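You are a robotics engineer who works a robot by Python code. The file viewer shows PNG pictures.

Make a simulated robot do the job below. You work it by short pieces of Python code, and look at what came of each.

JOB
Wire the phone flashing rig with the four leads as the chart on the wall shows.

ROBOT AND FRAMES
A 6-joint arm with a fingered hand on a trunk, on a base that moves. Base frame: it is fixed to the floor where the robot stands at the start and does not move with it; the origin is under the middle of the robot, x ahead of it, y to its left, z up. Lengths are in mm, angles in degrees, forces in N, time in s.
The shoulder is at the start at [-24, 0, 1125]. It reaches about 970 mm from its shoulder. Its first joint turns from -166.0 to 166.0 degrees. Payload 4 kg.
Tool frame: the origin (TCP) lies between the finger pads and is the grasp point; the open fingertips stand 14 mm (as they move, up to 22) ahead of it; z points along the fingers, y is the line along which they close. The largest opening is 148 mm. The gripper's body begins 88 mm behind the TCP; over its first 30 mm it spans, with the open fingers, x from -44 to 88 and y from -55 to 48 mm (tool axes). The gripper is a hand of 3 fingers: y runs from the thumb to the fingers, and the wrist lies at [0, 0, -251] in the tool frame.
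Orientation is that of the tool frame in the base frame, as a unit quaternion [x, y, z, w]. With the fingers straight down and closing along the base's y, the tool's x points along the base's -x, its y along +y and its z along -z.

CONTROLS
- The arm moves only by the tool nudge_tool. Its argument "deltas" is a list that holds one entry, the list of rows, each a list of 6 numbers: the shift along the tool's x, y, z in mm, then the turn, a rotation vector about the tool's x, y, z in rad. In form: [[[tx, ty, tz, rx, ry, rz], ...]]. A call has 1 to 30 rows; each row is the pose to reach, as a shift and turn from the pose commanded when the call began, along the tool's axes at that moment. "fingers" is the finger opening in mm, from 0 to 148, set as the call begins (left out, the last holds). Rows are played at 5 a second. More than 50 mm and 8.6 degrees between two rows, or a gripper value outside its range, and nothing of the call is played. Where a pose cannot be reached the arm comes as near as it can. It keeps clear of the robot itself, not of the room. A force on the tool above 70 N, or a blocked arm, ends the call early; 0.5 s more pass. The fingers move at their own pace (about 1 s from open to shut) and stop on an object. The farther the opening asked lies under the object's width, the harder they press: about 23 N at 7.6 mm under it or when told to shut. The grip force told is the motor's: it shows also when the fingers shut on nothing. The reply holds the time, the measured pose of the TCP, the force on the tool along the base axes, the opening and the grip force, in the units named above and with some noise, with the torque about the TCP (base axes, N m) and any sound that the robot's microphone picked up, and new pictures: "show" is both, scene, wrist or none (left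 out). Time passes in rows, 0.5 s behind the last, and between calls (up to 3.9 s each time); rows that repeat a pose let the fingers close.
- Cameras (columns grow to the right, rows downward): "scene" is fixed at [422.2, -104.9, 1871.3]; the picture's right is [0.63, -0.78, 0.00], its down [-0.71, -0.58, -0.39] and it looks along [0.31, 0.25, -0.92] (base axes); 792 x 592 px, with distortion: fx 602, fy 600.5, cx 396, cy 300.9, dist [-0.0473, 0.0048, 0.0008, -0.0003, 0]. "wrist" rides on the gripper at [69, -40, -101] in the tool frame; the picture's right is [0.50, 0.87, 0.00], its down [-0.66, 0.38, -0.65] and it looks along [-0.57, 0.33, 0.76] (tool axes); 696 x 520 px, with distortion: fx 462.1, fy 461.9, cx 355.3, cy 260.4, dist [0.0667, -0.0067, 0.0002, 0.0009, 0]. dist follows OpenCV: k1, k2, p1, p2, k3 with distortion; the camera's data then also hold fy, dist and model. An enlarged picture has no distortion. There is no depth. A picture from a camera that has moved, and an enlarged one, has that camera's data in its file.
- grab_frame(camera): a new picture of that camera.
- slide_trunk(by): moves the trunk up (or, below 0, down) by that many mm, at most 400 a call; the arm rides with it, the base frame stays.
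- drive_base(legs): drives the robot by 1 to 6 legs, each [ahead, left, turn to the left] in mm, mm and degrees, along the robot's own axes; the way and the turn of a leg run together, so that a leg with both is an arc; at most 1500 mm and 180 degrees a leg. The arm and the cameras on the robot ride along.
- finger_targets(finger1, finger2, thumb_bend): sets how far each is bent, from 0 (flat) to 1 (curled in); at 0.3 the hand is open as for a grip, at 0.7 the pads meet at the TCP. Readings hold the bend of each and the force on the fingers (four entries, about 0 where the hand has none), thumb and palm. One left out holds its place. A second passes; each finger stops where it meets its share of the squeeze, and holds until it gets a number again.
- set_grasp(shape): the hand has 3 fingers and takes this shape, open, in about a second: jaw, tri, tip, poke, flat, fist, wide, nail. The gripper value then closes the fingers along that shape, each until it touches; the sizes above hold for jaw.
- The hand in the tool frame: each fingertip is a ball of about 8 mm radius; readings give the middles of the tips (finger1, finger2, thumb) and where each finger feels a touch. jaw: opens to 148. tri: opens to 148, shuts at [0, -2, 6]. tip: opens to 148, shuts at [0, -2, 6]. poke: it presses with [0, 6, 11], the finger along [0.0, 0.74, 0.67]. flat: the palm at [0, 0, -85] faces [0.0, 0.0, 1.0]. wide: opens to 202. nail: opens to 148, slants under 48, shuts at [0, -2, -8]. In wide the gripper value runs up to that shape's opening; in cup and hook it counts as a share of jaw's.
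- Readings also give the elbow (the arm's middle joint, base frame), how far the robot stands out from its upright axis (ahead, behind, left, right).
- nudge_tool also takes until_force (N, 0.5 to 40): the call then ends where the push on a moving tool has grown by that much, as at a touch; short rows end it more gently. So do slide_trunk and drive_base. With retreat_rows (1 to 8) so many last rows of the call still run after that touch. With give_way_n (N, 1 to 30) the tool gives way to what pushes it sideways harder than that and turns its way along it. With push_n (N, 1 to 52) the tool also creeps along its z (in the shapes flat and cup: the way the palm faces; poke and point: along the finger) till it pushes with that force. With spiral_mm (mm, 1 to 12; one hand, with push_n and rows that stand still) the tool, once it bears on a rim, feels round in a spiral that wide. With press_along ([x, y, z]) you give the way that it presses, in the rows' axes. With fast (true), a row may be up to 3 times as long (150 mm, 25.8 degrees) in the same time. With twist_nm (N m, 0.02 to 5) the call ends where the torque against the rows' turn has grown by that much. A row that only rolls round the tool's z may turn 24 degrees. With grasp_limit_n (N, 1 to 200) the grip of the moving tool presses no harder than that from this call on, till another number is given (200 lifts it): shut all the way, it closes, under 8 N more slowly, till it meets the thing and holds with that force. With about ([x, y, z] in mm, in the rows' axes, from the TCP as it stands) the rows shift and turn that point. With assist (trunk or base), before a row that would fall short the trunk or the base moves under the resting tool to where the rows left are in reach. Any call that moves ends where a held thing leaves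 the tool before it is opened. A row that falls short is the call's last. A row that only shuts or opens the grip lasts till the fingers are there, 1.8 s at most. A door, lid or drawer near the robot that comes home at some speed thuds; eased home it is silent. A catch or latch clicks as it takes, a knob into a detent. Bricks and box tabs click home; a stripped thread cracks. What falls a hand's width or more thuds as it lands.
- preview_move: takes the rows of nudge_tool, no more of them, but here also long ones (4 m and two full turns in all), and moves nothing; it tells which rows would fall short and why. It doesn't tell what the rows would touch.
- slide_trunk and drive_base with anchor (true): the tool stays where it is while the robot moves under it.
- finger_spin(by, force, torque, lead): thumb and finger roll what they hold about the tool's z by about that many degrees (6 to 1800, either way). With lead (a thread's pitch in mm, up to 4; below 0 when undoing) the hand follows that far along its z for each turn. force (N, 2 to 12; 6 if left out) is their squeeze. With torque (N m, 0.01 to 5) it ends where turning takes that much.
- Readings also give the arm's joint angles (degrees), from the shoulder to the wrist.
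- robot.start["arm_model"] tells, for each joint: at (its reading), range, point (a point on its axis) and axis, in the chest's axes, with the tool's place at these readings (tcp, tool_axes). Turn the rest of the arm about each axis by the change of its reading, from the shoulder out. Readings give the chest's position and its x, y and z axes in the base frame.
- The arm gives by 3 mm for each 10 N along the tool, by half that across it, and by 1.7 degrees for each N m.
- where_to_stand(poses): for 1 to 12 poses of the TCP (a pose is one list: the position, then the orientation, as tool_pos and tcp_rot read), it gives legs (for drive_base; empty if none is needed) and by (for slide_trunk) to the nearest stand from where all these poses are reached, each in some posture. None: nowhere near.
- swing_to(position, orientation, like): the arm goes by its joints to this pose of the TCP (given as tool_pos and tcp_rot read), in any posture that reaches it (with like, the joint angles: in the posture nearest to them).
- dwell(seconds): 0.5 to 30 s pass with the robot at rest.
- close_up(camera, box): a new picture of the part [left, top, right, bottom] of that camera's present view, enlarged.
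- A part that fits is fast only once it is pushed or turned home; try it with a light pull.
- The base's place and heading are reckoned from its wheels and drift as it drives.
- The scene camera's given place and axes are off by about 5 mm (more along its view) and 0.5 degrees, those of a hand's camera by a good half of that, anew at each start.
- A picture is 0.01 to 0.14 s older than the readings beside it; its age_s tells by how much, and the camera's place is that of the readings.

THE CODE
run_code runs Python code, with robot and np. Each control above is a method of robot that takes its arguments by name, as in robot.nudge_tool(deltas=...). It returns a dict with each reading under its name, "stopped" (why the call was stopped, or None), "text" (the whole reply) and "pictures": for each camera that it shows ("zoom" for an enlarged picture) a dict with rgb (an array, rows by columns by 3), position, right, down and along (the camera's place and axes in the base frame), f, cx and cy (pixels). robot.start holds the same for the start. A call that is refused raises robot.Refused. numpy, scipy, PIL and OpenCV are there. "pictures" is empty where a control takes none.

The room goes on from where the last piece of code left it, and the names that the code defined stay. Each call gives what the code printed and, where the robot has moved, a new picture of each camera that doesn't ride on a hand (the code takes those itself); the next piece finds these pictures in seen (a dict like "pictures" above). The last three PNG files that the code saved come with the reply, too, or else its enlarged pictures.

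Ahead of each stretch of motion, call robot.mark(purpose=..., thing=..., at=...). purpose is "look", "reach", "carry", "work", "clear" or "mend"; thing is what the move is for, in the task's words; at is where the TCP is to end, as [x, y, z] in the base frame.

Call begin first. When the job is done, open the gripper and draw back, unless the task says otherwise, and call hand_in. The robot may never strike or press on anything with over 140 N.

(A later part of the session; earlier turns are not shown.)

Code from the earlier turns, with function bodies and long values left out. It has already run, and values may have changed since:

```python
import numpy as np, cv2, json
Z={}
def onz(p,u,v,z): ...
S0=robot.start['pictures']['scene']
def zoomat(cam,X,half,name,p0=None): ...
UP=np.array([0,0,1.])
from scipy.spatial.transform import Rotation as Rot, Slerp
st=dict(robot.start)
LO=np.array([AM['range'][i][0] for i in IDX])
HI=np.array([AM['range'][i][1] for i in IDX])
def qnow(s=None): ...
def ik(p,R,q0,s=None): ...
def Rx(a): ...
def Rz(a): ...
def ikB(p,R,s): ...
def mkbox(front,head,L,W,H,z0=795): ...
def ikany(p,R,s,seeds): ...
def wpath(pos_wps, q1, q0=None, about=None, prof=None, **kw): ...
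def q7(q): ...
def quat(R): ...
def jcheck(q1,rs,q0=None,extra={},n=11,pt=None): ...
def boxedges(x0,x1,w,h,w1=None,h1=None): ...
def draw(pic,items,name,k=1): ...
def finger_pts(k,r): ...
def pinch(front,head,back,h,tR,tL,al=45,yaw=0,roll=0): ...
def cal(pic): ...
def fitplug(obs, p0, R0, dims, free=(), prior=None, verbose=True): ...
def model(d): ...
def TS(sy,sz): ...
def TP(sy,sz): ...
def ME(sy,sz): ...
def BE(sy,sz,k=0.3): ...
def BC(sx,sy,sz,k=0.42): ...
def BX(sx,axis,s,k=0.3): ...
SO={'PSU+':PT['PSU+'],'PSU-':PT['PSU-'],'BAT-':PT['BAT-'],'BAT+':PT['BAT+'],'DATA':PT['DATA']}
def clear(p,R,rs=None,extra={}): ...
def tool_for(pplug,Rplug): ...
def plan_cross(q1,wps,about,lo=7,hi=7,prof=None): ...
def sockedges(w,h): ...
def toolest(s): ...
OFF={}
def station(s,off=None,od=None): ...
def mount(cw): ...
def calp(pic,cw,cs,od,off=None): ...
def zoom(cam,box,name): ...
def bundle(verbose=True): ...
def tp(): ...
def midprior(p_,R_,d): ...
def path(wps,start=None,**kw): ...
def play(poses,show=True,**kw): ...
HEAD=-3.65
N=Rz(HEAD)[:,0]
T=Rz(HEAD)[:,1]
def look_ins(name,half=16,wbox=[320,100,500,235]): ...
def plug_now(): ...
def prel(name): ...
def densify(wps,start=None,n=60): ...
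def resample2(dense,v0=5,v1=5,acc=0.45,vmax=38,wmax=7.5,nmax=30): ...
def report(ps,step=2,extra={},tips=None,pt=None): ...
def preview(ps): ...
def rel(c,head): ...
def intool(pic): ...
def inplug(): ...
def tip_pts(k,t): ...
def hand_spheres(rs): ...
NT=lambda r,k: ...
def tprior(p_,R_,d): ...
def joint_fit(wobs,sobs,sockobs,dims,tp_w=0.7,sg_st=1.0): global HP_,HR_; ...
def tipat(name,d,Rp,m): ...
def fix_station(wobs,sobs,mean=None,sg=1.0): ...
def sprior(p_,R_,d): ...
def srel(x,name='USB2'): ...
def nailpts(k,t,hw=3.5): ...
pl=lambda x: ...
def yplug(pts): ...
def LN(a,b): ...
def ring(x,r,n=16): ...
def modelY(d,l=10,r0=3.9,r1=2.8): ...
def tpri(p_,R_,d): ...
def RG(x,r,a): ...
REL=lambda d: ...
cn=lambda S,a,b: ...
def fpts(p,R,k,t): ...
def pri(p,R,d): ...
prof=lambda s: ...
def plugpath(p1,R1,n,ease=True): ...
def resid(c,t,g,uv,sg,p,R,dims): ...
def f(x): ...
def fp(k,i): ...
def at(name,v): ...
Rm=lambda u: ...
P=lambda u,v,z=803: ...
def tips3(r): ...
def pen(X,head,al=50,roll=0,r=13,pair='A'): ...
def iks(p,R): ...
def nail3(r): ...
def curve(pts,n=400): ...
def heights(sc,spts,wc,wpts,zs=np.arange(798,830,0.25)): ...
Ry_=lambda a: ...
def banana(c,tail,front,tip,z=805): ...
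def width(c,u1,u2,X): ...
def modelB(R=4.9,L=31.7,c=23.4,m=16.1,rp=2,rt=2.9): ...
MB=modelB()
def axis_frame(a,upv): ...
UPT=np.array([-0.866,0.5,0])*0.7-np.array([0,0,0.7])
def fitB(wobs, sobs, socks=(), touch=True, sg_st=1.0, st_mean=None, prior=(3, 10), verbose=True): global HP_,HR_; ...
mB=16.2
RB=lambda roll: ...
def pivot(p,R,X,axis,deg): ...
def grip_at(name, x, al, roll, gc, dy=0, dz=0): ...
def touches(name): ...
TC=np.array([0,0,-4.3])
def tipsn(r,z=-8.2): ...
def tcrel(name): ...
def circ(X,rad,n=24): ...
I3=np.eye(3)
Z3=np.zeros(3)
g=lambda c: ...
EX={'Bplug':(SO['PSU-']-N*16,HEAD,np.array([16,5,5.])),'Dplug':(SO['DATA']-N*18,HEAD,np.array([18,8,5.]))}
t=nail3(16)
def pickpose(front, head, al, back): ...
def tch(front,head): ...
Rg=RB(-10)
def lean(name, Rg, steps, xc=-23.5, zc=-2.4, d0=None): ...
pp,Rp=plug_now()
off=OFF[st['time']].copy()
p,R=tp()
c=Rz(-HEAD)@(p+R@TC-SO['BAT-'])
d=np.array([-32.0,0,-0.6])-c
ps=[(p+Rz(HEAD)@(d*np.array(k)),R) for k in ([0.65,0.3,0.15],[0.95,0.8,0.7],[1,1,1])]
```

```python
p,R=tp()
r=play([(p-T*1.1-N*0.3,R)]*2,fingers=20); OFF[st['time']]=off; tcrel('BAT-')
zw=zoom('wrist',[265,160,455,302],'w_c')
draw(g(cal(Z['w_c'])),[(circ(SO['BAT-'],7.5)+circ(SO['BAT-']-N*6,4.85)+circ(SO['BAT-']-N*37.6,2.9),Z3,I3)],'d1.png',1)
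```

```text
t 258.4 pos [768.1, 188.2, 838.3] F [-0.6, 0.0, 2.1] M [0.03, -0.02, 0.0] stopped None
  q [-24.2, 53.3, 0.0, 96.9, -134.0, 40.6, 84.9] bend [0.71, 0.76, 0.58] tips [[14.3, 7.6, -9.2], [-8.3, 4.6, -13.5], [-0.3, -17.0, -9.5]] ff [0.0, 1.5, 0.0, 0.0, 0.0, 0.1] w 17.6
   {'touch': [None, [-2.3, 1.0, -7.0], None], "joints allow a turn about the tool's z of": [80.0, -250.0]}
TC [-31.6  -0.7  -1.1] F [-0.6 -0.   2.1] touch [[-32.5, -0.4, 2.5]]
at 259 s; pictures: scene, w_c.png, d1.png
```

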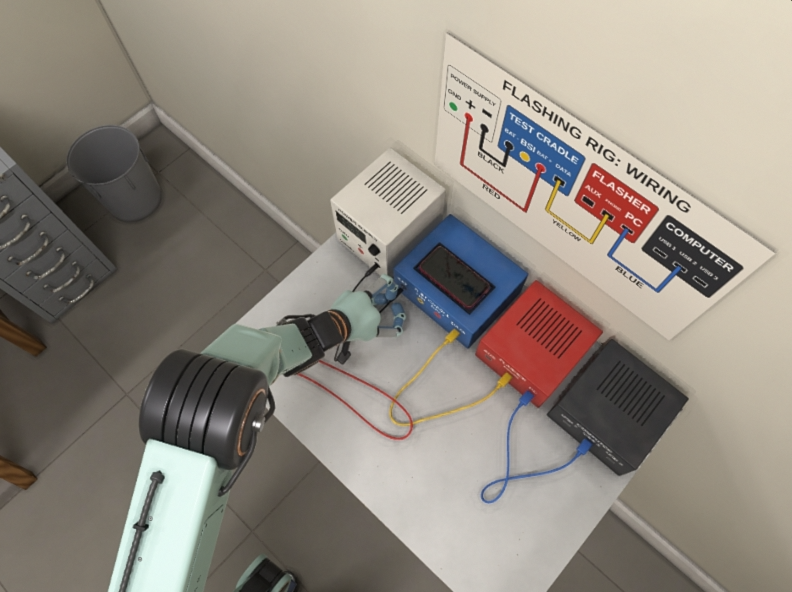

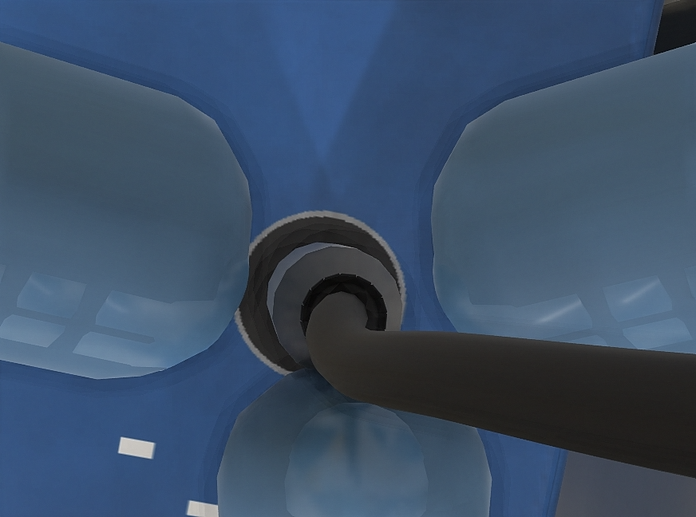

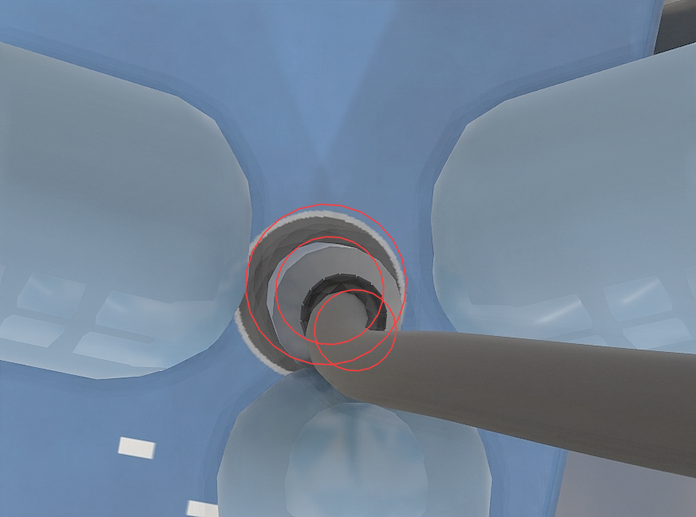

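```python
r=robot.grab_frame(camera='wrist'); print(r['text'][:900])
zb=zoomat('scene',SO['BAT-']-N*22,22,'s_c',cal(S0))
zw=zoom('wrist',[120,90,600,449],'w_c2')
```

```text
taken
at 259 s; pictures: s_c.png, w_c2.png
```

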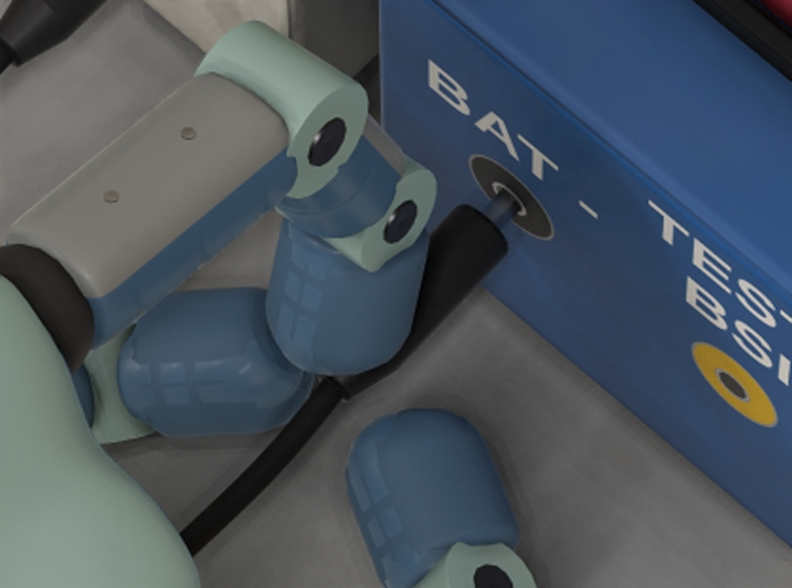

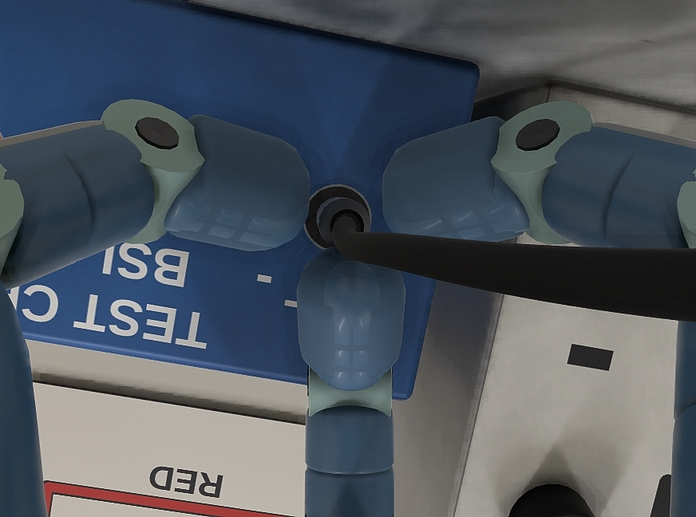

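```python
off=off+np.r_[T*0.55-UP*0.9,0,0,0]; OFF[st['time']]=off
p,R=tp()
ps=[(p+N*0.8+UP*0.5,R)]+[(p+N*1.5+UP*1.7,R)]*3
r=play(ps,fingers=2,grasp_limit_n=10); OFF[st['time']]=off; tcrel('BAT-')
zw=zoom('wrist',[265,160,455,302],'w_c')
zb=zoomat('scene',SO['BAT-']-N*22,22,'s_c',cal(S0))
draw(g(cal(Z['s_c'])),[(circ(SO['BAT-'],7.5)+circ(SO['BAT-']-N*5.4,4.85)+circ(SO['BAT-']-N*37,2.9),Z3,I3)],'d1.png',1)
```

```text
t 259.9 pos [769.4, 187.9, 840.2] F [-0.7, -0.6, -0.7] M [0.02, -0.08, 0.04] stopped None
  q [-24.1, 53.2, 0.0, 96.7, -133.8, 40.4, 84.5] bend [0.74, 0.72, 0.62] tips [[9.6, 4.6, -8.5], [-13.1, 7.2, -9.6], [-0.2, -9.9, -9.2]] ff [4.6, 5.8, 0.0, 0.0, 4.9, 0.0] w 8.1
   {'mean force': [-0.56, -0.28, -0.36], 'touch': [[3.4, 0.3, -7.5], [-8.8, 3.8, -1.3], [0.5, -5.2, -7.8]], "joints allow a turn about the tool's z of": [80.0, -250.0]}
TC [-30.1  -0.5  -0.2] F [-0.7 -0.6 -0.7] touch [[-34.4, 1.1, -1.1], [-22.3, 0.0, 6.1], [-34.5, -5.0, 0.0]]
at 260 s; pictures: scene, w_c.png, s_c.png, d1.png
```

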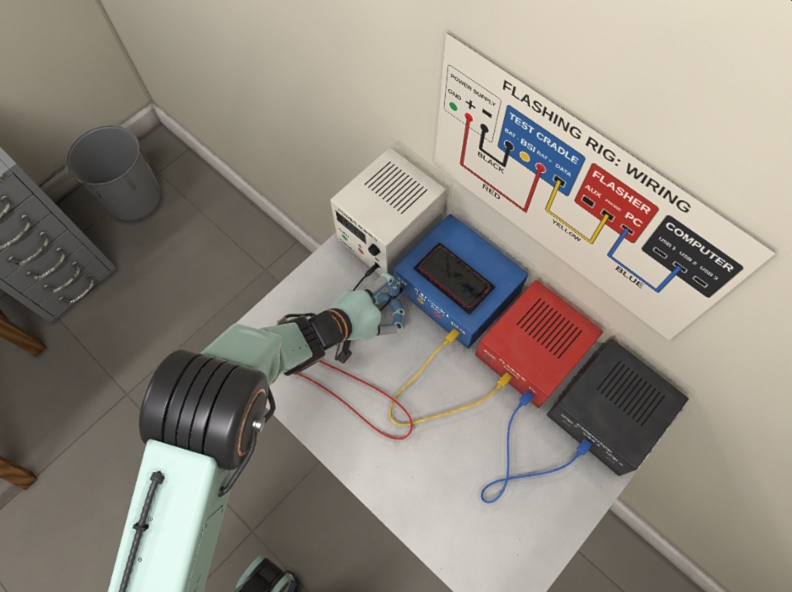

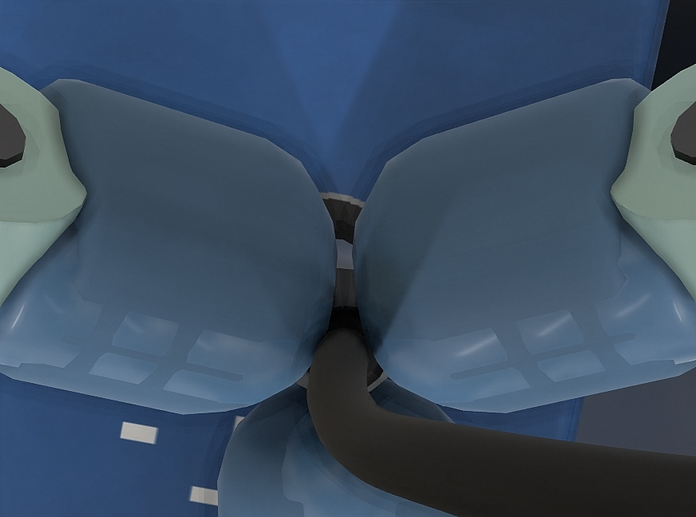

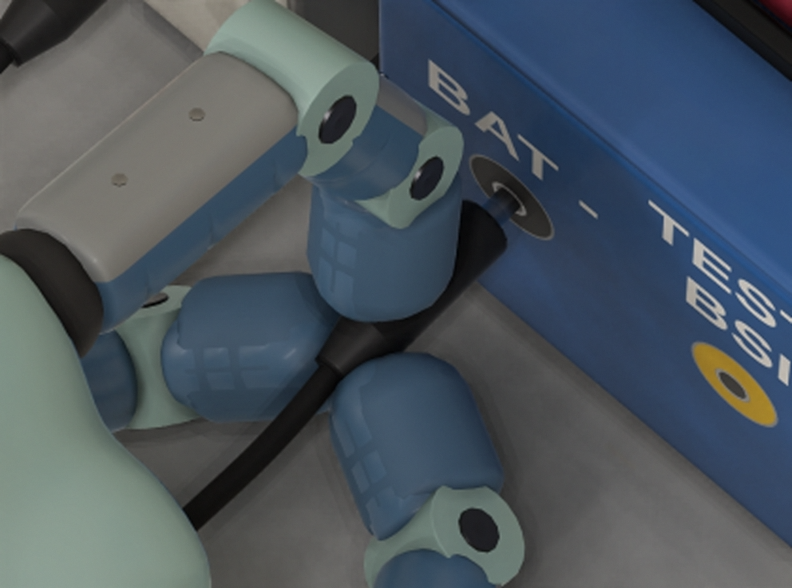

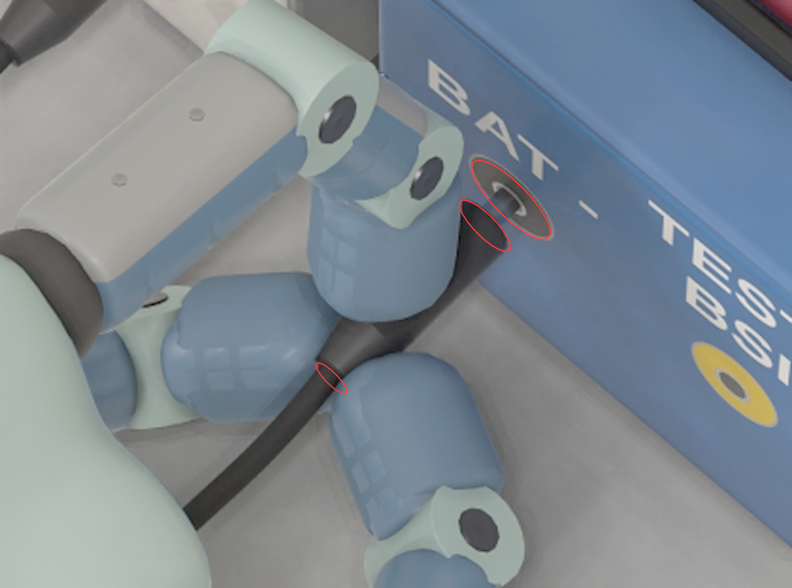

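```python
p,R=tp(); X=p+R@TC
p1,R1=pivot(p,R,X,Rg[:,1],-2); p1=p1-UP*0.8-T*0.2
print(clear(p1+N*6,R1,None,EX))
ps=[(p1+N*d,R1) for d in (0.7,2.7,4.7,6.7,8.7,10.5,12)]
r=play(ps,fingers=2,grasp_limit_n=12,until_force=16); OFF[st['time']]=off; tcrel('BAT-')
zb=zoomat('scene',SO['BAT-']-N*22,22,'s_c',cal(S0))
```

```text
{'table': [(-1.6, 'cam'), (17.2, 'f1mid1.0'), (17.6, 'f1prox1.0'), (18.3, 'f1dist0.0')], 'cradle': (5.1, 'f2mid1.0')}
t 261.7 pos [776.0, 188.5, 839.6] F [-10.6, 1.1, 0.7] M [-0.03, -0.09, 0.04] stopped None
  q [-23.8, 54.4, 0.0, 95.7, -136.2, 42.2, 86.1] bend [0.74, 0.73, 0.62] tips [[9.3, 4.4, -10.3], [-13.1, 7.2, -9.8], [0.4, -10.1, -9.9]] ff [12.4, 11.2, 0.0, 0.1, 13.4, 0.0] w 10.1
   {'touch': [[5.1, 0.4, -9.8], [-7.2, 2.6, -3.3], [1.0, -5.1, -8.9]], "joints allow a turn about the tool's z of": [80.0, -250.0], 'heard': 'snap'}
TC [-23.6   0.6  -0.5] F [-10.6   0.4   0.7] touch [[-30.7, 2.9, -1.8], [-18.8, 0.7, 5.5], [-29.1, -3.7, -0.3]]
at 262 s; pictures: scene, s_c.png
```

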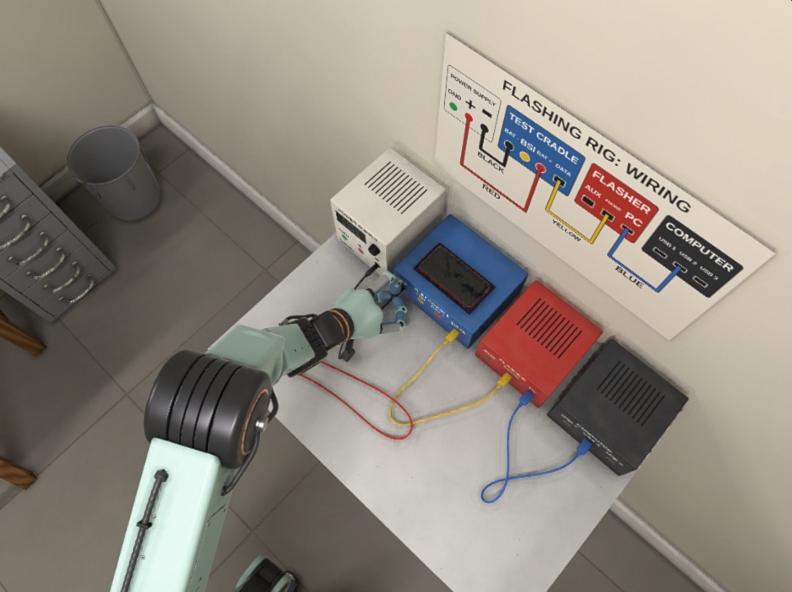

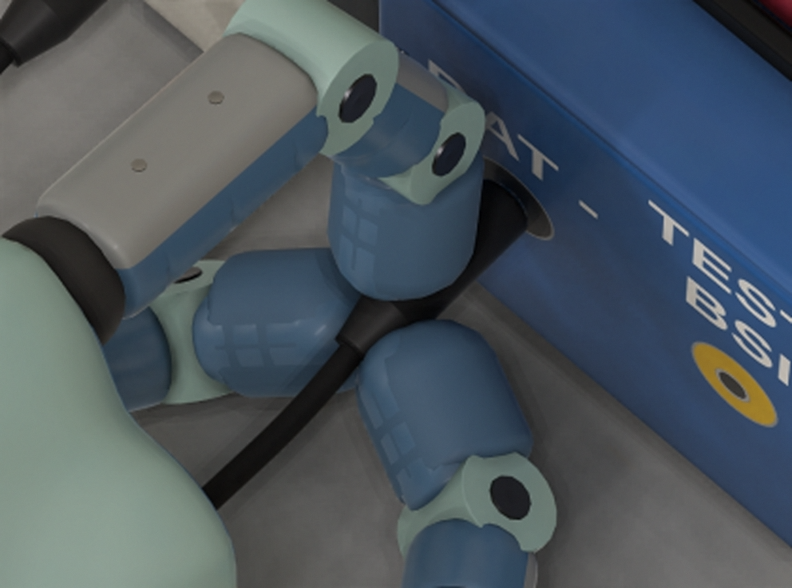

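```python
p,R=tp()
ps=[(p-N*3,R),(p-N*6.5,R)]+[(p-N*9,R)]*3
r=play(ps); OFF[st['time']]=off; tcrel('BAT-')
zb=zoomat('scene',SO['BAT-']-N*22,22,'s_c',cal(S0))
c=cal(Z['s_ov'])
fR1,hR1=banana(c,(218,367),(168,337),(148,325)); fR2,hR2=banana(c,(180,428),(127,402),(105,392))
print('R2 in R1 frame',Rz(-hR1)@(fR2-fR1),'R1 in R2 frame',Rz(-hR2)@(fR1-fR2))
print([onz(c,*uv,802).round(0).tolist() for uv in [(260,388),(300,405),(400,450),(500,505),(230,452),(300,495),(400,570)]])
print('table edge',[onz(c,*uv,800).round(0).tolist() for uv in [(0,478),(130,585),(0,215),(235,15)]])
zc=zoomat('scene',np.array([640,170,805.]),110,'s_ov2',cal(S0))
```

```text
t 263.1 pos [773.8, 187.9, 839.8] F [3.0, 0.7, 1.7] M [-0.03, -0.06, 0.02] stopped None
  q [-23.9, 54.1, 0.0, 96.6, -136.5, 42.7, 86.7] bend [0.74, 0.72, 0.62] tips [[7.8, 5.0, -8.4], [-12.3, 7.1, -8.8], [0.1, -10.4, -9.1]] ff [8.2, 10.3, 0.0, 0.0, 7.6, 0.0] w 7.4
   {'mean force': [3.49, 0.37, 1.17], 'touch': [[4.2, 0.7, -8.1], [-7.8, 1.8, -1.4], [0.9, -3.8, -6.5]], "joints allow a turn about the tool's z of": [80.0, -260.0]}
TC [-26.2  -0.5  -0.6] F [2.9 0.9 1.7] touch [[-31.3, 1.8, -1.9], [-19.6, -1.5, 4.7], [-29.3, -3.7, -1.2]]
tail [587.  247.9 805. ] front [582.5 280.4 805. ] tip [580.7 293.5 805. ] L 32.8 pin 13.2 head 97.8
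tail [549.1 240.7 805. ] front [541.9 272.5 805. ] tip [538.6 285.5 805. ] L 32.6 pin 13.4 head 103.3
R2 in R1 frame [-2.4 41.3  0. ] R1 in R2 frame [ -1.6 -41.4   0. ]
[[593.0, 223.0, 802.0], [599.0, 200.0, 802.0], [614.0, 143.0, 802.0], [624.0, 83.0, 802.0], [556.0, 212.0, 802.0], [562.0, 168.0, 802.0], [565.0, 101.0, 802.0]]
table edge [[470.0, 298.0, 800.0], [472.0, 205.0, 800.0], [577.0, 404.0, 800.0], [753.0, 387.0, 800.0]]
at 263 s; pictures: scene, s_c.png, s_ov2.png
```

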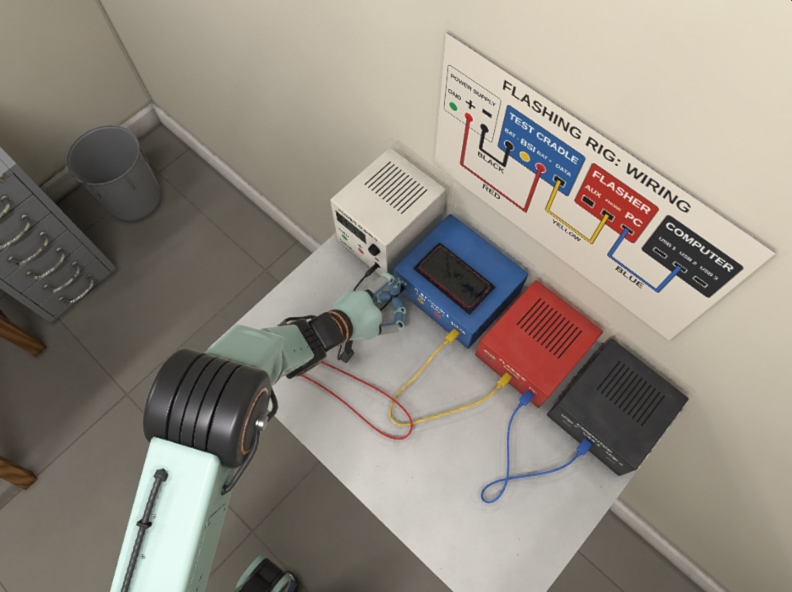

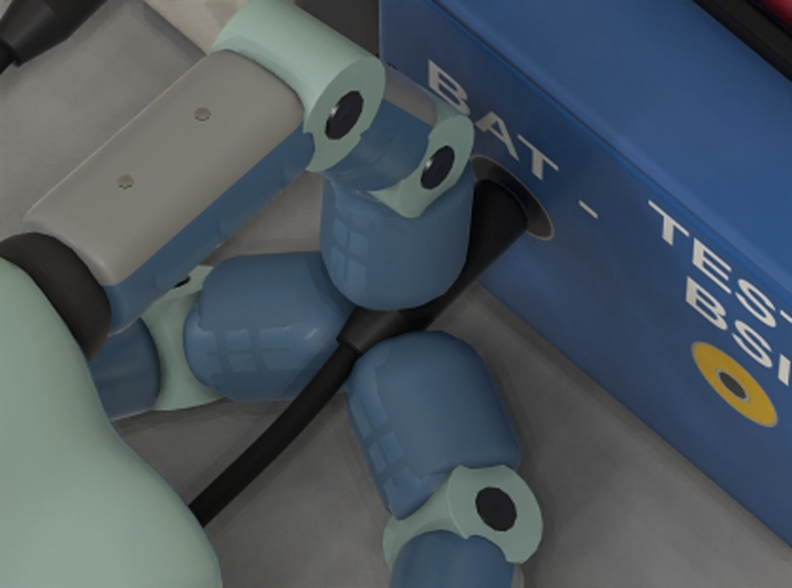

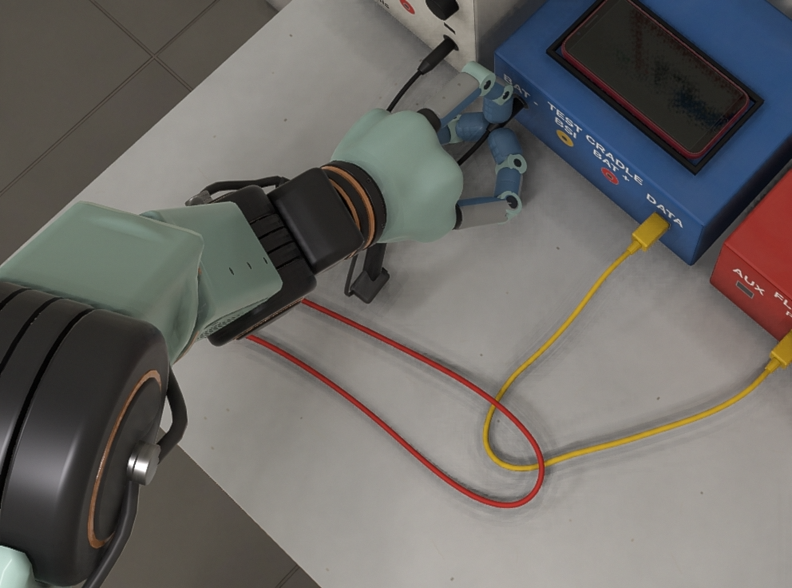

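```python
print(LO,HI)
def segd(x,a,b):
    u=np.clip((x-a)@(b-a)/((b-a)@(b-a)),0,1); return np.linalg.norm(x-a-u*(b-a))
def leadcaps(f,h,cord):
    d=Rz(h)@np.array([1,0,0.]); caps=[(f+d*14,f,2),(f-d*2,f-d*22,4.85),(f-d*22,f-d*27,4.1),(f-d*27,f-d*31,3.2)]
    pts=[f-d*31.6]+[np.array(c,float) for c in cord]
    return caps+[(a,b,2) for a,b in zip(pts[:-1],pts[1:])]
def capclear(p,R,caps,tips):
    return min((round(float(segd(p+R@x,a,b)-r-rc),1),nm,i) for x,r,nm in hand_spheres(tips) for i,(a,b,rc) in enumerate(caps))
cR1=leadcaps(fR1,hR1,[(593,223,803),(599,200,802)]); cR2=leadcaps(fR2,hR2,[(556,212,803),(562,168,802)])
for nm,f,h,caps,sg in (('R1',fR1,hR1,cR2,1),('R2',fR2,hR2,cR1,-1)):
  for al in (30,24):
    for yaw in (0,15,25,35):
        X=f-Rz(h)@np.array([24,0,0.]); f2_=X+Rz(h+sg*yaw)@np.array([24,0,0.])
        p_,R_,c_=pinch(f2_,h+sg*yaw,24,808.5,t[2],t[0],al=al)
        print(nm,al,yaw,capclear(p_,R_,caps,tipsn(16.5)),clear(p_,R_,tipsn(16.5))['table'][:2],iks(p_,R_) if al==30 else '')
for nm,roll in (('BAT+',-25),('PSU+',-30)):
    for al in (42,56): print(nm,al,iks(*grip_at(nm,-30,al,roll,TC)))
```

```text
[-164.  -84.    2. -164. -115. -172.] [164. 118. 147. 164. 115. 172.]
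R1 30 0 (-4.5, 'f1mid1.0', 3) [(-0.2, 'f1dist1.0'), (-0.2, 'thdist1.0')] [[-16, 48, 97, -128, -36, -7]]
R1 30 15 (-1.1, 'f1mid1.0', 4) [(-0.2, 'f1dist1.0'), (-0.2, 'thdist1.0')] [[-15, 51, 89, -139, -45, -10], [-15, 51, 89, 41, 45, 170]]
R1 30 25 (2.3, 'f1mid1.0', 4) [(-0.2, 'f1dist1.0'), (-0.2, 'thdist1.0')] [[-16, 53, 84, -145, -51, -13], [-16, 53, 84, 35, 51, 167]]
R1 30 35 (6.6, 'f1mid1.0', 4) [(-0.2, 'f1dist1.0'), (-0.2, 'thdist1.0')] [[-17, 55, 79, -150, -57, -16], [-17, 55, 79, 30, 57, 164]]
R1 24 0 (-3.7, 'f1mid1.0', 3) [(-0.1, 'f1dist1.0'), (-0.1, 'thdist1.0')] 
R1 24 15 (-0.3, 'f1mid1.0', 4) [(-0.1, 'f1dist1.0'), (-0.1, 'thdist1.0')] 
R1 24 25 (2.9, 'f1mid1.0', 4) [(-0.1, 'f1dist1.0'), (-0.1, 'thdist1.0')] 
R1 24 35 (7.0, 'f1mid1.0', 4) [(-0.1, 'f1dist1.0'), (-0.1, 'thdist1.0')] 
R2 30 0 (-4.1, 'thmid1.0', 4) [(-0.2, 'f1dist1.0'), (-0.2, 'thdist1.0')] [[-16, 45, 103, -127, -36, -15], [-16, 45, 103, 54, 36, 165]]
R2 30 15 (-0.1, 'thmid1.0', 4) [(-0.2, 'f1dist1.0'), (-0.2, 'thdist1.0')] [[-16, 43, 109, -110, -28, -17], [-16, 43, 109, 70, 28, 163]]
R2 30 25 (3.8, 'thmid1.0', 4) [(-0.2, 'f1dist1.0'), (-0.2, 'thdist1.0')] [[-17, 42, 113, -96, -24, -22], [-17, 42, 113, 84, 24, 158]]
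R2 30 35 (8.4, 'thmid1.0', 4) [(-0.2, 'f1dist1.0'), (-0.2, 'thdist1.0')] [[-19, 41, 116, -78, -21, -30], [-19, 41, 116, 102, 21, 150]]
R2 24 0 (-3.3, 'thmid1.0', 3) [(-0.1, 'f1dist1.0'), (-0.1, 'thdist1.0')] 
R2 24 15 (0.6, 'thmid1.0', 4) [(-0.1, 'f1dist1.0'), (-0.1, 'thdist1.0')] 
R2 24 25 (4.3, 'thmid1.0', 4) [(-0.1, 'f1dist1.0'), (-0.1, 'thdist1.0')] 
R2 24 35 (8.8, 'thmid1.0', 4) [(-0.1, 'f1dist1.0'), (-0.1, 'thdist1.0')] 
BAT+ 42 [[-20, 51, 92, -100, 37, 44], [-20, 51, 92, 80, -37, -136]]
BAT+ 56 [[-20, 53, 100, -129, 47, 71], [-20, 53, 100, 51, -47, -109]]
PSU+ 42 [[-37, 67, 57, -71, 54, 15], [-37, 67, 57, 109, -54, -165]]
PSU+ 56 [[-37, 66, 70, -96, 53, 39], [-37, 66, 70, 84, -53, -140]]
at 263 s; pictures: none, as the robot has not moved
```

```python
def pickyaw(f,h,yaw,al=30,back=24.3):
    X=f-Rz(h)@np.array([back,0,0.]); return pickpose(X+Rz(h+yaw)@np.array([back,0,0.]),h+yaw,al,back)
pk=pickyaw(fR1,hR1,22)
pre=(pk[0]+UP*22-Rz(hR1+22)@np.array([3,0,0.]),pk[1])
q1,e=ik(*pre,np.array([-16,52,86,-143,-49,-12.])); print(q1,e)
p,R=tp(); U=Rz(HEAD)@Rx(-10)@UP
def sm(a,b): return lambda s: (lambda u: u*u*(3-2*u)*0.5+0.5*u)(float(np.clip((s-a)/(b-a),0,1)))
dense,Q=wpath([p-N*8+U*4,p-N*24+U*22,np.array([700,205,888.]),np.array([620,240,868.])],q1,prof=sm(0.14,0.95))
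ps=[(p,R)]+resample2(dense,v0=4,v1=6)
q=qnow()
for k,(a,B) in enumerate(ps):
    j=int(np.argmin([np.linalg.norm(d[0]-a) for d in dense])); cl=clear(a,B,tipsn(17),EX)
    if k%2==0 or k==len(ps)-1: print(k,a.round(0),Q[j].round(0),cl['table'][0],{x:y for x,y in cl.items() if x!='table'})
preview(ps)
```

```text
[ -15.5   49.3   86.6 -144.1  -50.7  -10.7] 8.859677107392273e-07
0 [773. 186. 839.] [ -24.   54.   97. -136.   43.   87.] (-1.7, 'cam') {'cradle': (6.0, 'f2mid1.0')}
2 [762. 188. 845.] [ -24.   52.   99. -136.   43.   87.] (6.2, 'cam') {'cradle': (16.0, 'f2mid1.0')}
4 [749. 192. 860.] [ -24.   48.  103. -137.   39.   83.] (28.2, 'cam') {}
6 [728. 197. 877.] [ -24.   43.  106. -138.   30.   73.] (55.0, 'f1mid1.0') {}
8 [707. 203. 887.] [ -22.   38.  108. -139.   17.   60.] (68.0, 'f1mid1.0') {}
10 [687. 210. 887.] [ -20.   36.  107. -140.    5.   48.] (71.6, 'f1mid1.0') {}
12 [667. 218. 884.] [ -19.   35.  106. -140.   -6.   36.] (72.0, 'f1mid1.0') {}
14 [647. 227. 878.] [ -17.   36.  103. -141.  -17.   25.] (69.9, 'f1mid1.0') {}
16 [628. 236. 871.] [ -16.   38.   99. -142.  -28.   12.] (65.4, 'f1dist1.0') {}
18 [611. 245. 862.] [ -15.   41.   94. -143.  -39.    2.] (56.6, 'f1dist1.0') {}
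20 [595. 254. 847.] [ -15.   46.   89. -144.  -47.   -7.] (41.3, 'f1dist1.0') {}
22 [586. 261. 834.] [ -15.   49.   87. -144.  -51.  -11.] (28.0, 'f1dist1.0') {}
23 [582. 263. 828.] [ -16.   49.   87. -144.  -51.  -11.] (22.1, 'f1dist1.0') {}
24 every row is in reach
at 263 s; pictures: scene
```

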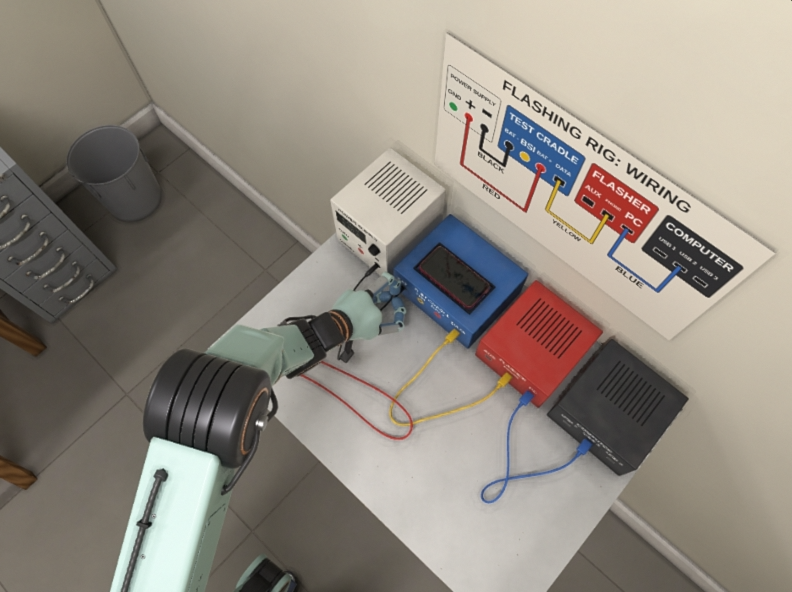

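```python
robot.mark(purpose='clear',thing='black plug in BAT −',at=ps[5][0].round(0).tolist())
robot.mark(purpose='reach',thing='first plug of the red lead',at=pk[0].round(0).tolist())
r=play(ps,fingers=18)
zw=zoom('wrist',[120,20,600,379],'w_r')
zc=zoomat('scene',np.array([680,220,805.]),85,'s_ov2',cal(S0))
c=cal(zw); draw(g(c),[(MB,fR1,Rz(hR1)),(MB,fR2,Rz(hR2))],'d1.png',2)
```

```text
t 268.9 pos [583.0, 265.1, 828.6] F [-0.2, 0.5, 0.0] M [-0.02, -0.01, 0.01] stopped None
  q [-15.6, 49.3, 0.0, 86.5, -144.1, -50.8, -10.2] bend [0.7, 0.71, 0.58] tips [[15.5, 8.2, -8.0], [-14.4, 9.3, -7.6], [0.8, -16.8, -8.6]] ff [0.0, 0.0, 0.0, 0.0, 0.0, 0.0] w 18.1
   {"joints allow a turn about the tool's z of": [180.0, -160.0]}
at 269 s; pictures: scene, w_r.png, s_ov2.png, d1.png
```

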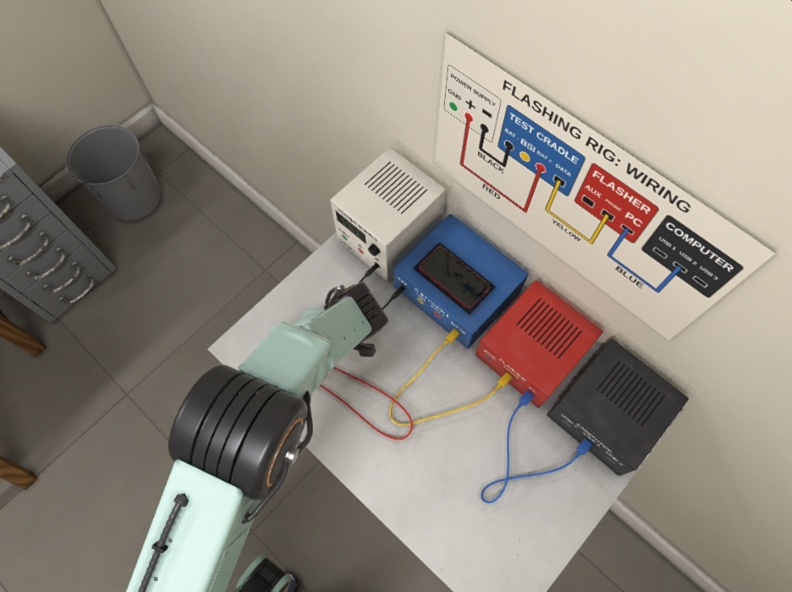

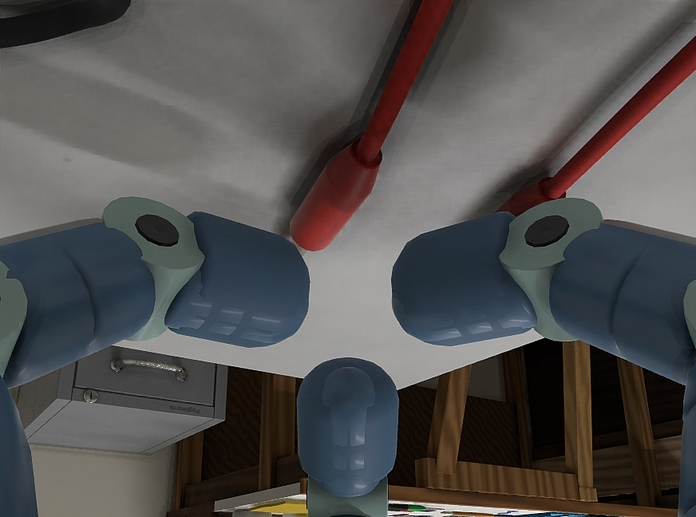

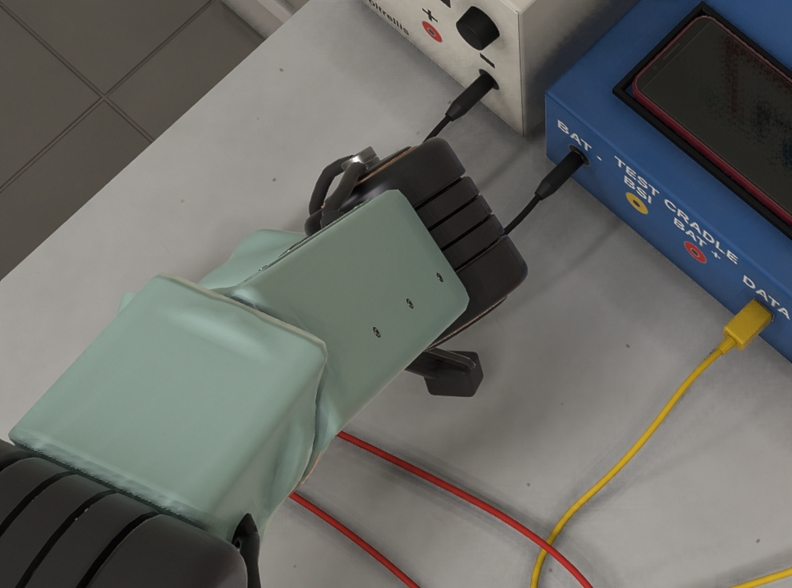

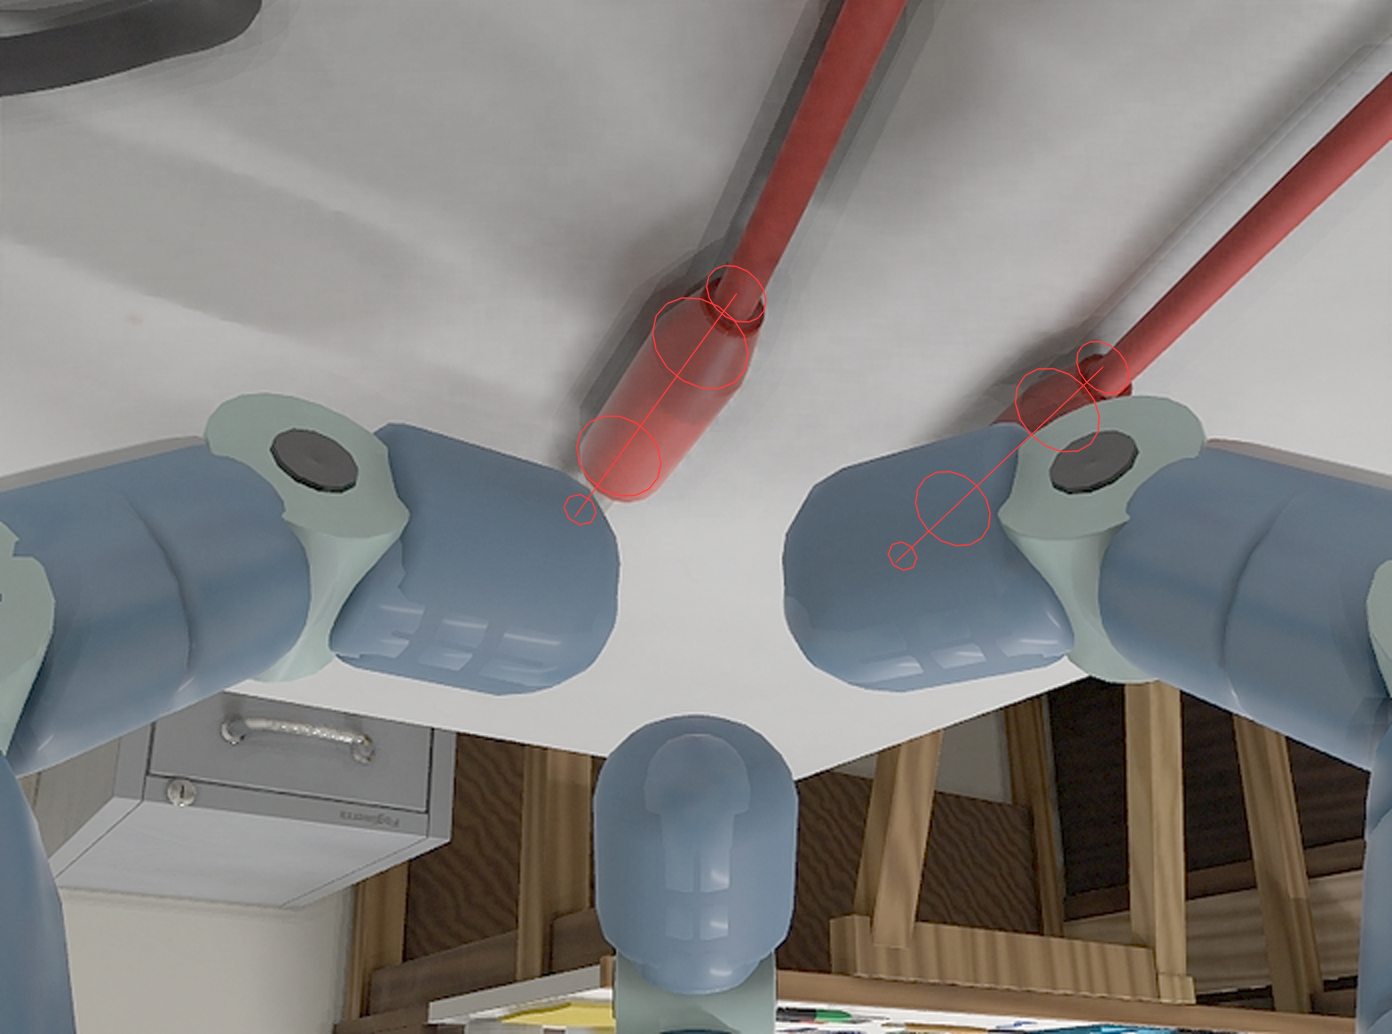

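```python
c=cal(Z['w_r']); print('black loop',[onz(c,*uv,803).round(0).tolist() for uv in [(0,33),(60,24),(118,5)]])
bl=[onz(c,*uv,803) for uv in [(0,33),(60,24),(118,5)]]
pk=pickyaw(fR1+Rz(hR1)@np.array([0,0.3,0]),hR1,22)
print(capclear(*pk,[(bl[0],bl[1],2),(bl[1],bl[2],2)],tipsn(17.3)),capclear(*pk,cR2,tipsn(17.3)))
ps=[(pk[0]+UP*d,pk[1]) for d in (15,9,4.5,1.5,-0.5,-2,-3.5,-5)]
r=play(ps,until_force=3.2)
tch(fR1,hR1); print(tp()[0]-pk[0])
zw=zoom('wrist',[265,160,455,302],'w_b0')
zw=zoom('wrist',[120,20,600,379],'w_r')
```

```text
black loop [[646.0, 254.0, 803.0], [639.0, 248.0, 803.0], [632.0, 241.0, 803.0]]
(6.6, 'thmid0.6', 0) (0.7, 'f1mid1.0', 4)
t 270.9 pos [581.4, 266.3, 806.6] F [-0.5, -0.5, 1.7] M [0.01, -0.01, 0.0] stopped stopped in row 7: the force on the tool changed by as much as was asked; the commanded pose now lies on the row's line, as far along as the tool got
  q [-15.7, 51.9, 0.0, 85.7, -143.4, -49.4, -11.8] bend [0.71, 0.71, 0.58] tips [[14.3, 7.9, -8.0], [-14.4, 9.3, -7.6], [0.8, -16.8, -8.6]] ff [0.4, 0.1, 0.0, 0.0, 0.7, 0.0] w 18.5
   {'touch': [None, None, [5.1, -20.4, -0.9]], "joints allow a turn about the tool's z of": [180.0, -160.0], 'stopped in row 7': "the force on the tool changed by as much as was asked; the commanded pose now lies on the row's line, as far along as the tool got"}
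tips [[-29.9, 12.1, 4.2], [-4.2, 8.4, 16.6], [-20.0, -14.2, 4.4]] touch [None, None, [-20.5, -15.5, -5.1]] r [16.3 17.1 16.8]
[0.9 0.2 0.5]
at 271 s; pictures: scene, w_b0.png, w_r.png
```

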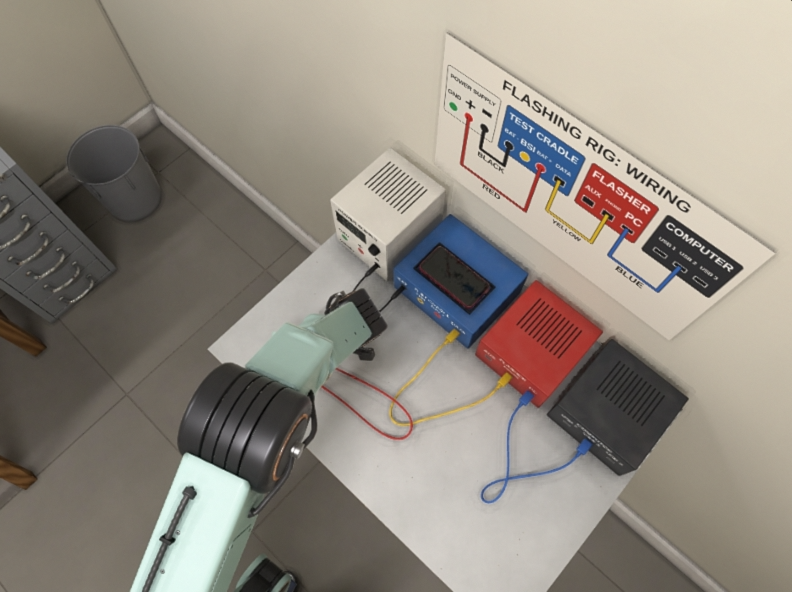

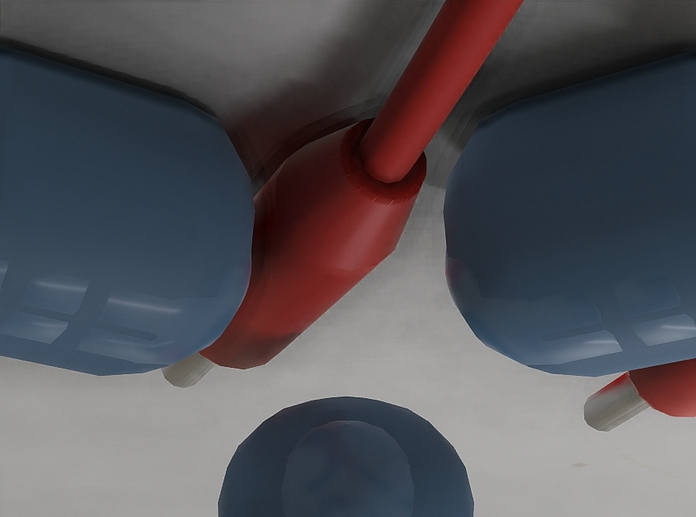

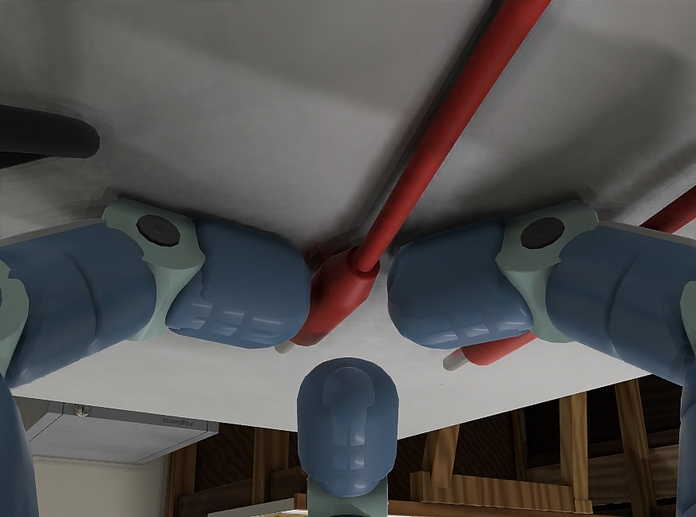

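```python
c=cal(Z['w_r']); bl=[onz(c,*uv,802.5) for uv in [(0,128),(50,133),(88,140),(50,152),(0,160)]]; print(np.round(bl))
capsB=[(a,b,2) for a,b in zip(bl[:-1],bl[1:])]
p,R=tp()
for dy,yaw in ((0,22),(-4,14),(-5,12),(-7,11)):
    q_=pickyaw(fR1+Rz(hR1)@np.array([0.5,dy,0]),hR1,yaw)
    print(dy,yaw,capclear(*q_,capsB,tipsn(16)),capclear(*q_,cR2,tipsn(16)),capclear(*q_,capsB,tipsn(12)),capclear(*q_,cR2,tipsn(12)))
```

```text
[[642. 246. 802.]
 [637. 244. 802.]
 [632. 243. 802.]
 [636. 248. 802.]
 [641. 253. 802.]]
0 22 (6.6, 'thmid0.6', 3) (1.7, 'f1mid1.0', 4) (8.0, 'thmid0.6', 2) (3.8, 'f1mid1.0', 4)
-4 14 (2.9, 'thmid0.8', 2) (2.6, 'f1mid1.0', 4) (4.8, 'thmid0.6', 2) (4.7, 'f1mid0.8', 4)
-5 12 (2.1, 'thmid0.8', 2) (2.9, 'f1mid0.8', 4) (4.1, 'thmid0.8', 2) (4.9, 'f1mid0.8', 4)
-7 11 (1.2, 'thmid0.8', 2) (4.1, 'f1mid0.8', 4) (3.0, 'thmid0.8', 2) (6.2, 'f1mid0.8', 4)
at 271 s; pictures: none, as the robot has not moved
```

```python
p,R=tp()
q_=pickyaw(fR1+Rz(hR1)@np.array([0.5,-6,0]),hR1,11.5); pt=q_[0].copy(); pt[2]=p[2]+0.6
sl=Slerp([0,1],Rot.from_matrix([R,q_[1]]))
r=play([(p+(pt-p)*u+UP*0.4*(u<1),Rm(u)) for u in (0.5,1)],fingers=15)
tch(fR1,hR1)
zw=zoom('wrist',[265,160,455,302],'w_b0')
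```

```text
t 271.8 pos [586.9, 267.8, 806.4] F [0.0, 0.0, -0.3] M [-0.03, 0.0, -0.04] stopped None
  q [-15.3, 50.2, 0.0, 89.7, -137.3, -43.7, -8.0] bend [0.72, 0.72, 0.6] tips [[12.5, 8.2, -9.4], [-11.5, 7.0, -8.7], [-0.6, -15.5, -8.0]] ff [0.0, 0.1, 0.0, 0.0, 0.0, 0.0] w 14.9
   {"joints allow a turn about the tool's z of": [180.0, -160.0]}
tips [[-26.3, 8.1, 6.5], [-6.2, -1.2, 15.9], [-20.7, -18.4, 5.0]] touch [] r [14.9 13.5 15.5]
at 272 s; pictures: scene, w_b0.png
```

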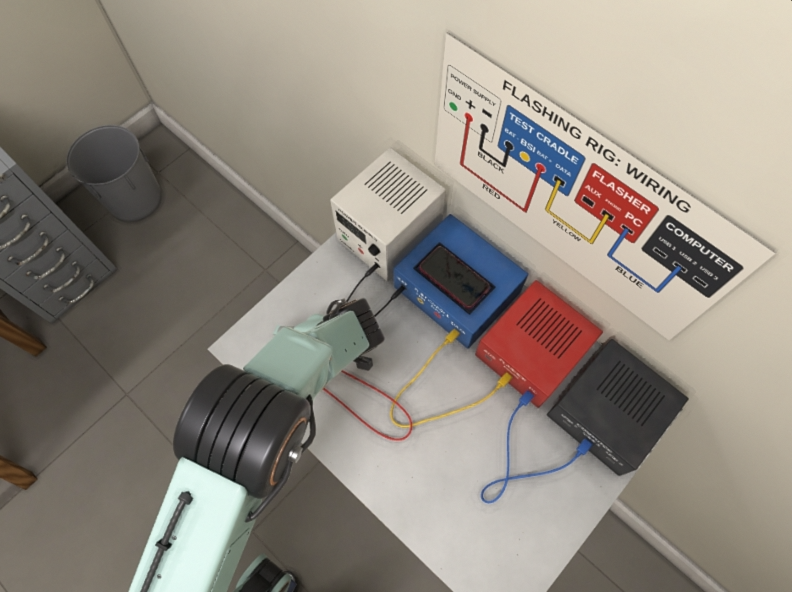

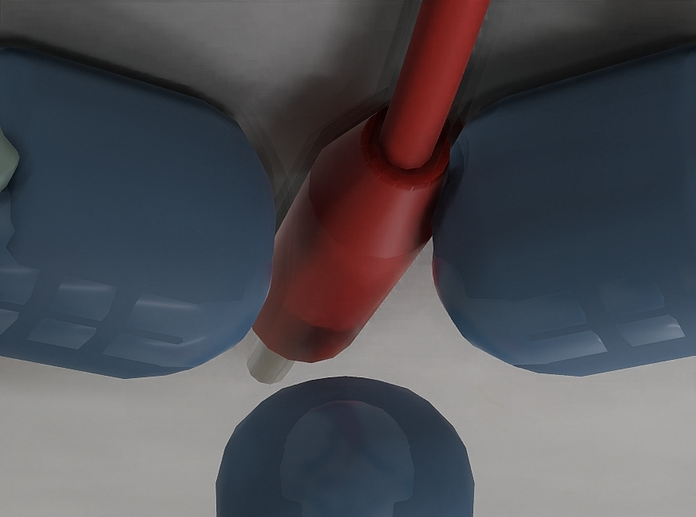

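```python
c=cal(Z['w_b0']); f_,h_=banana(c,(405,145),(305,310),(266,364),z=805.8)
print(Rz(-hR1)@(f_-fR1))
p,R=tp(); print('hand heading',np.degrees(np.arctan2(R[1,2],R[0,2])))
for dy,yaw in ((0,13),(0,8),(0,4),(-1.5,2),(-1.5,0)):
    q_=pickyaw(np.r_[f_[:2],805]+Rz(h_)@np.array([0,dy,0]),h_,yaw)
    print(dy,yaw,(q_[0]-p).round(1),capclear(*q_,capsB,tipsn(14.8)),capclear(*q_,cR2,tipsn(14.8)))
```

```text
tail [589.3 249.1 805.8] front [585.8 280.1 805.8] tip [584.8 294.2 805.8] L 31.2 pin 14.2 head 95.6
[-0.8 -3.2  0.8]
hand heading 109.36569840901659
0 13 [-2.1 -1.6 -0.9] (3.0, 'thmid0.8', 2) (1.0, 'f1mid1.0', 4)
0 8 [-1.2 -1.3 -0.9] (2.2, 'thmid0.8', 1) (-0.2, 'f1mid1.0', 4)
0 4 [-0.5 -1.2 -0.9] (1.8, 'thmid0.8', 1) (-1.0, 'f1mid1.0', 4)
-1.5 2 [ 1.4 -1.  -0.9] (1.2, 'thmid0.8', 1) (-0.2, 'f1mid0.8', 4)
-1.5 0 [ 1.8 -0.9 -0.9] (1.4, 'thmid0.8', 1) (-0.9, 'f1mid1.0', 3)
at 272 s; pictures: none, as the robot has not moved
```

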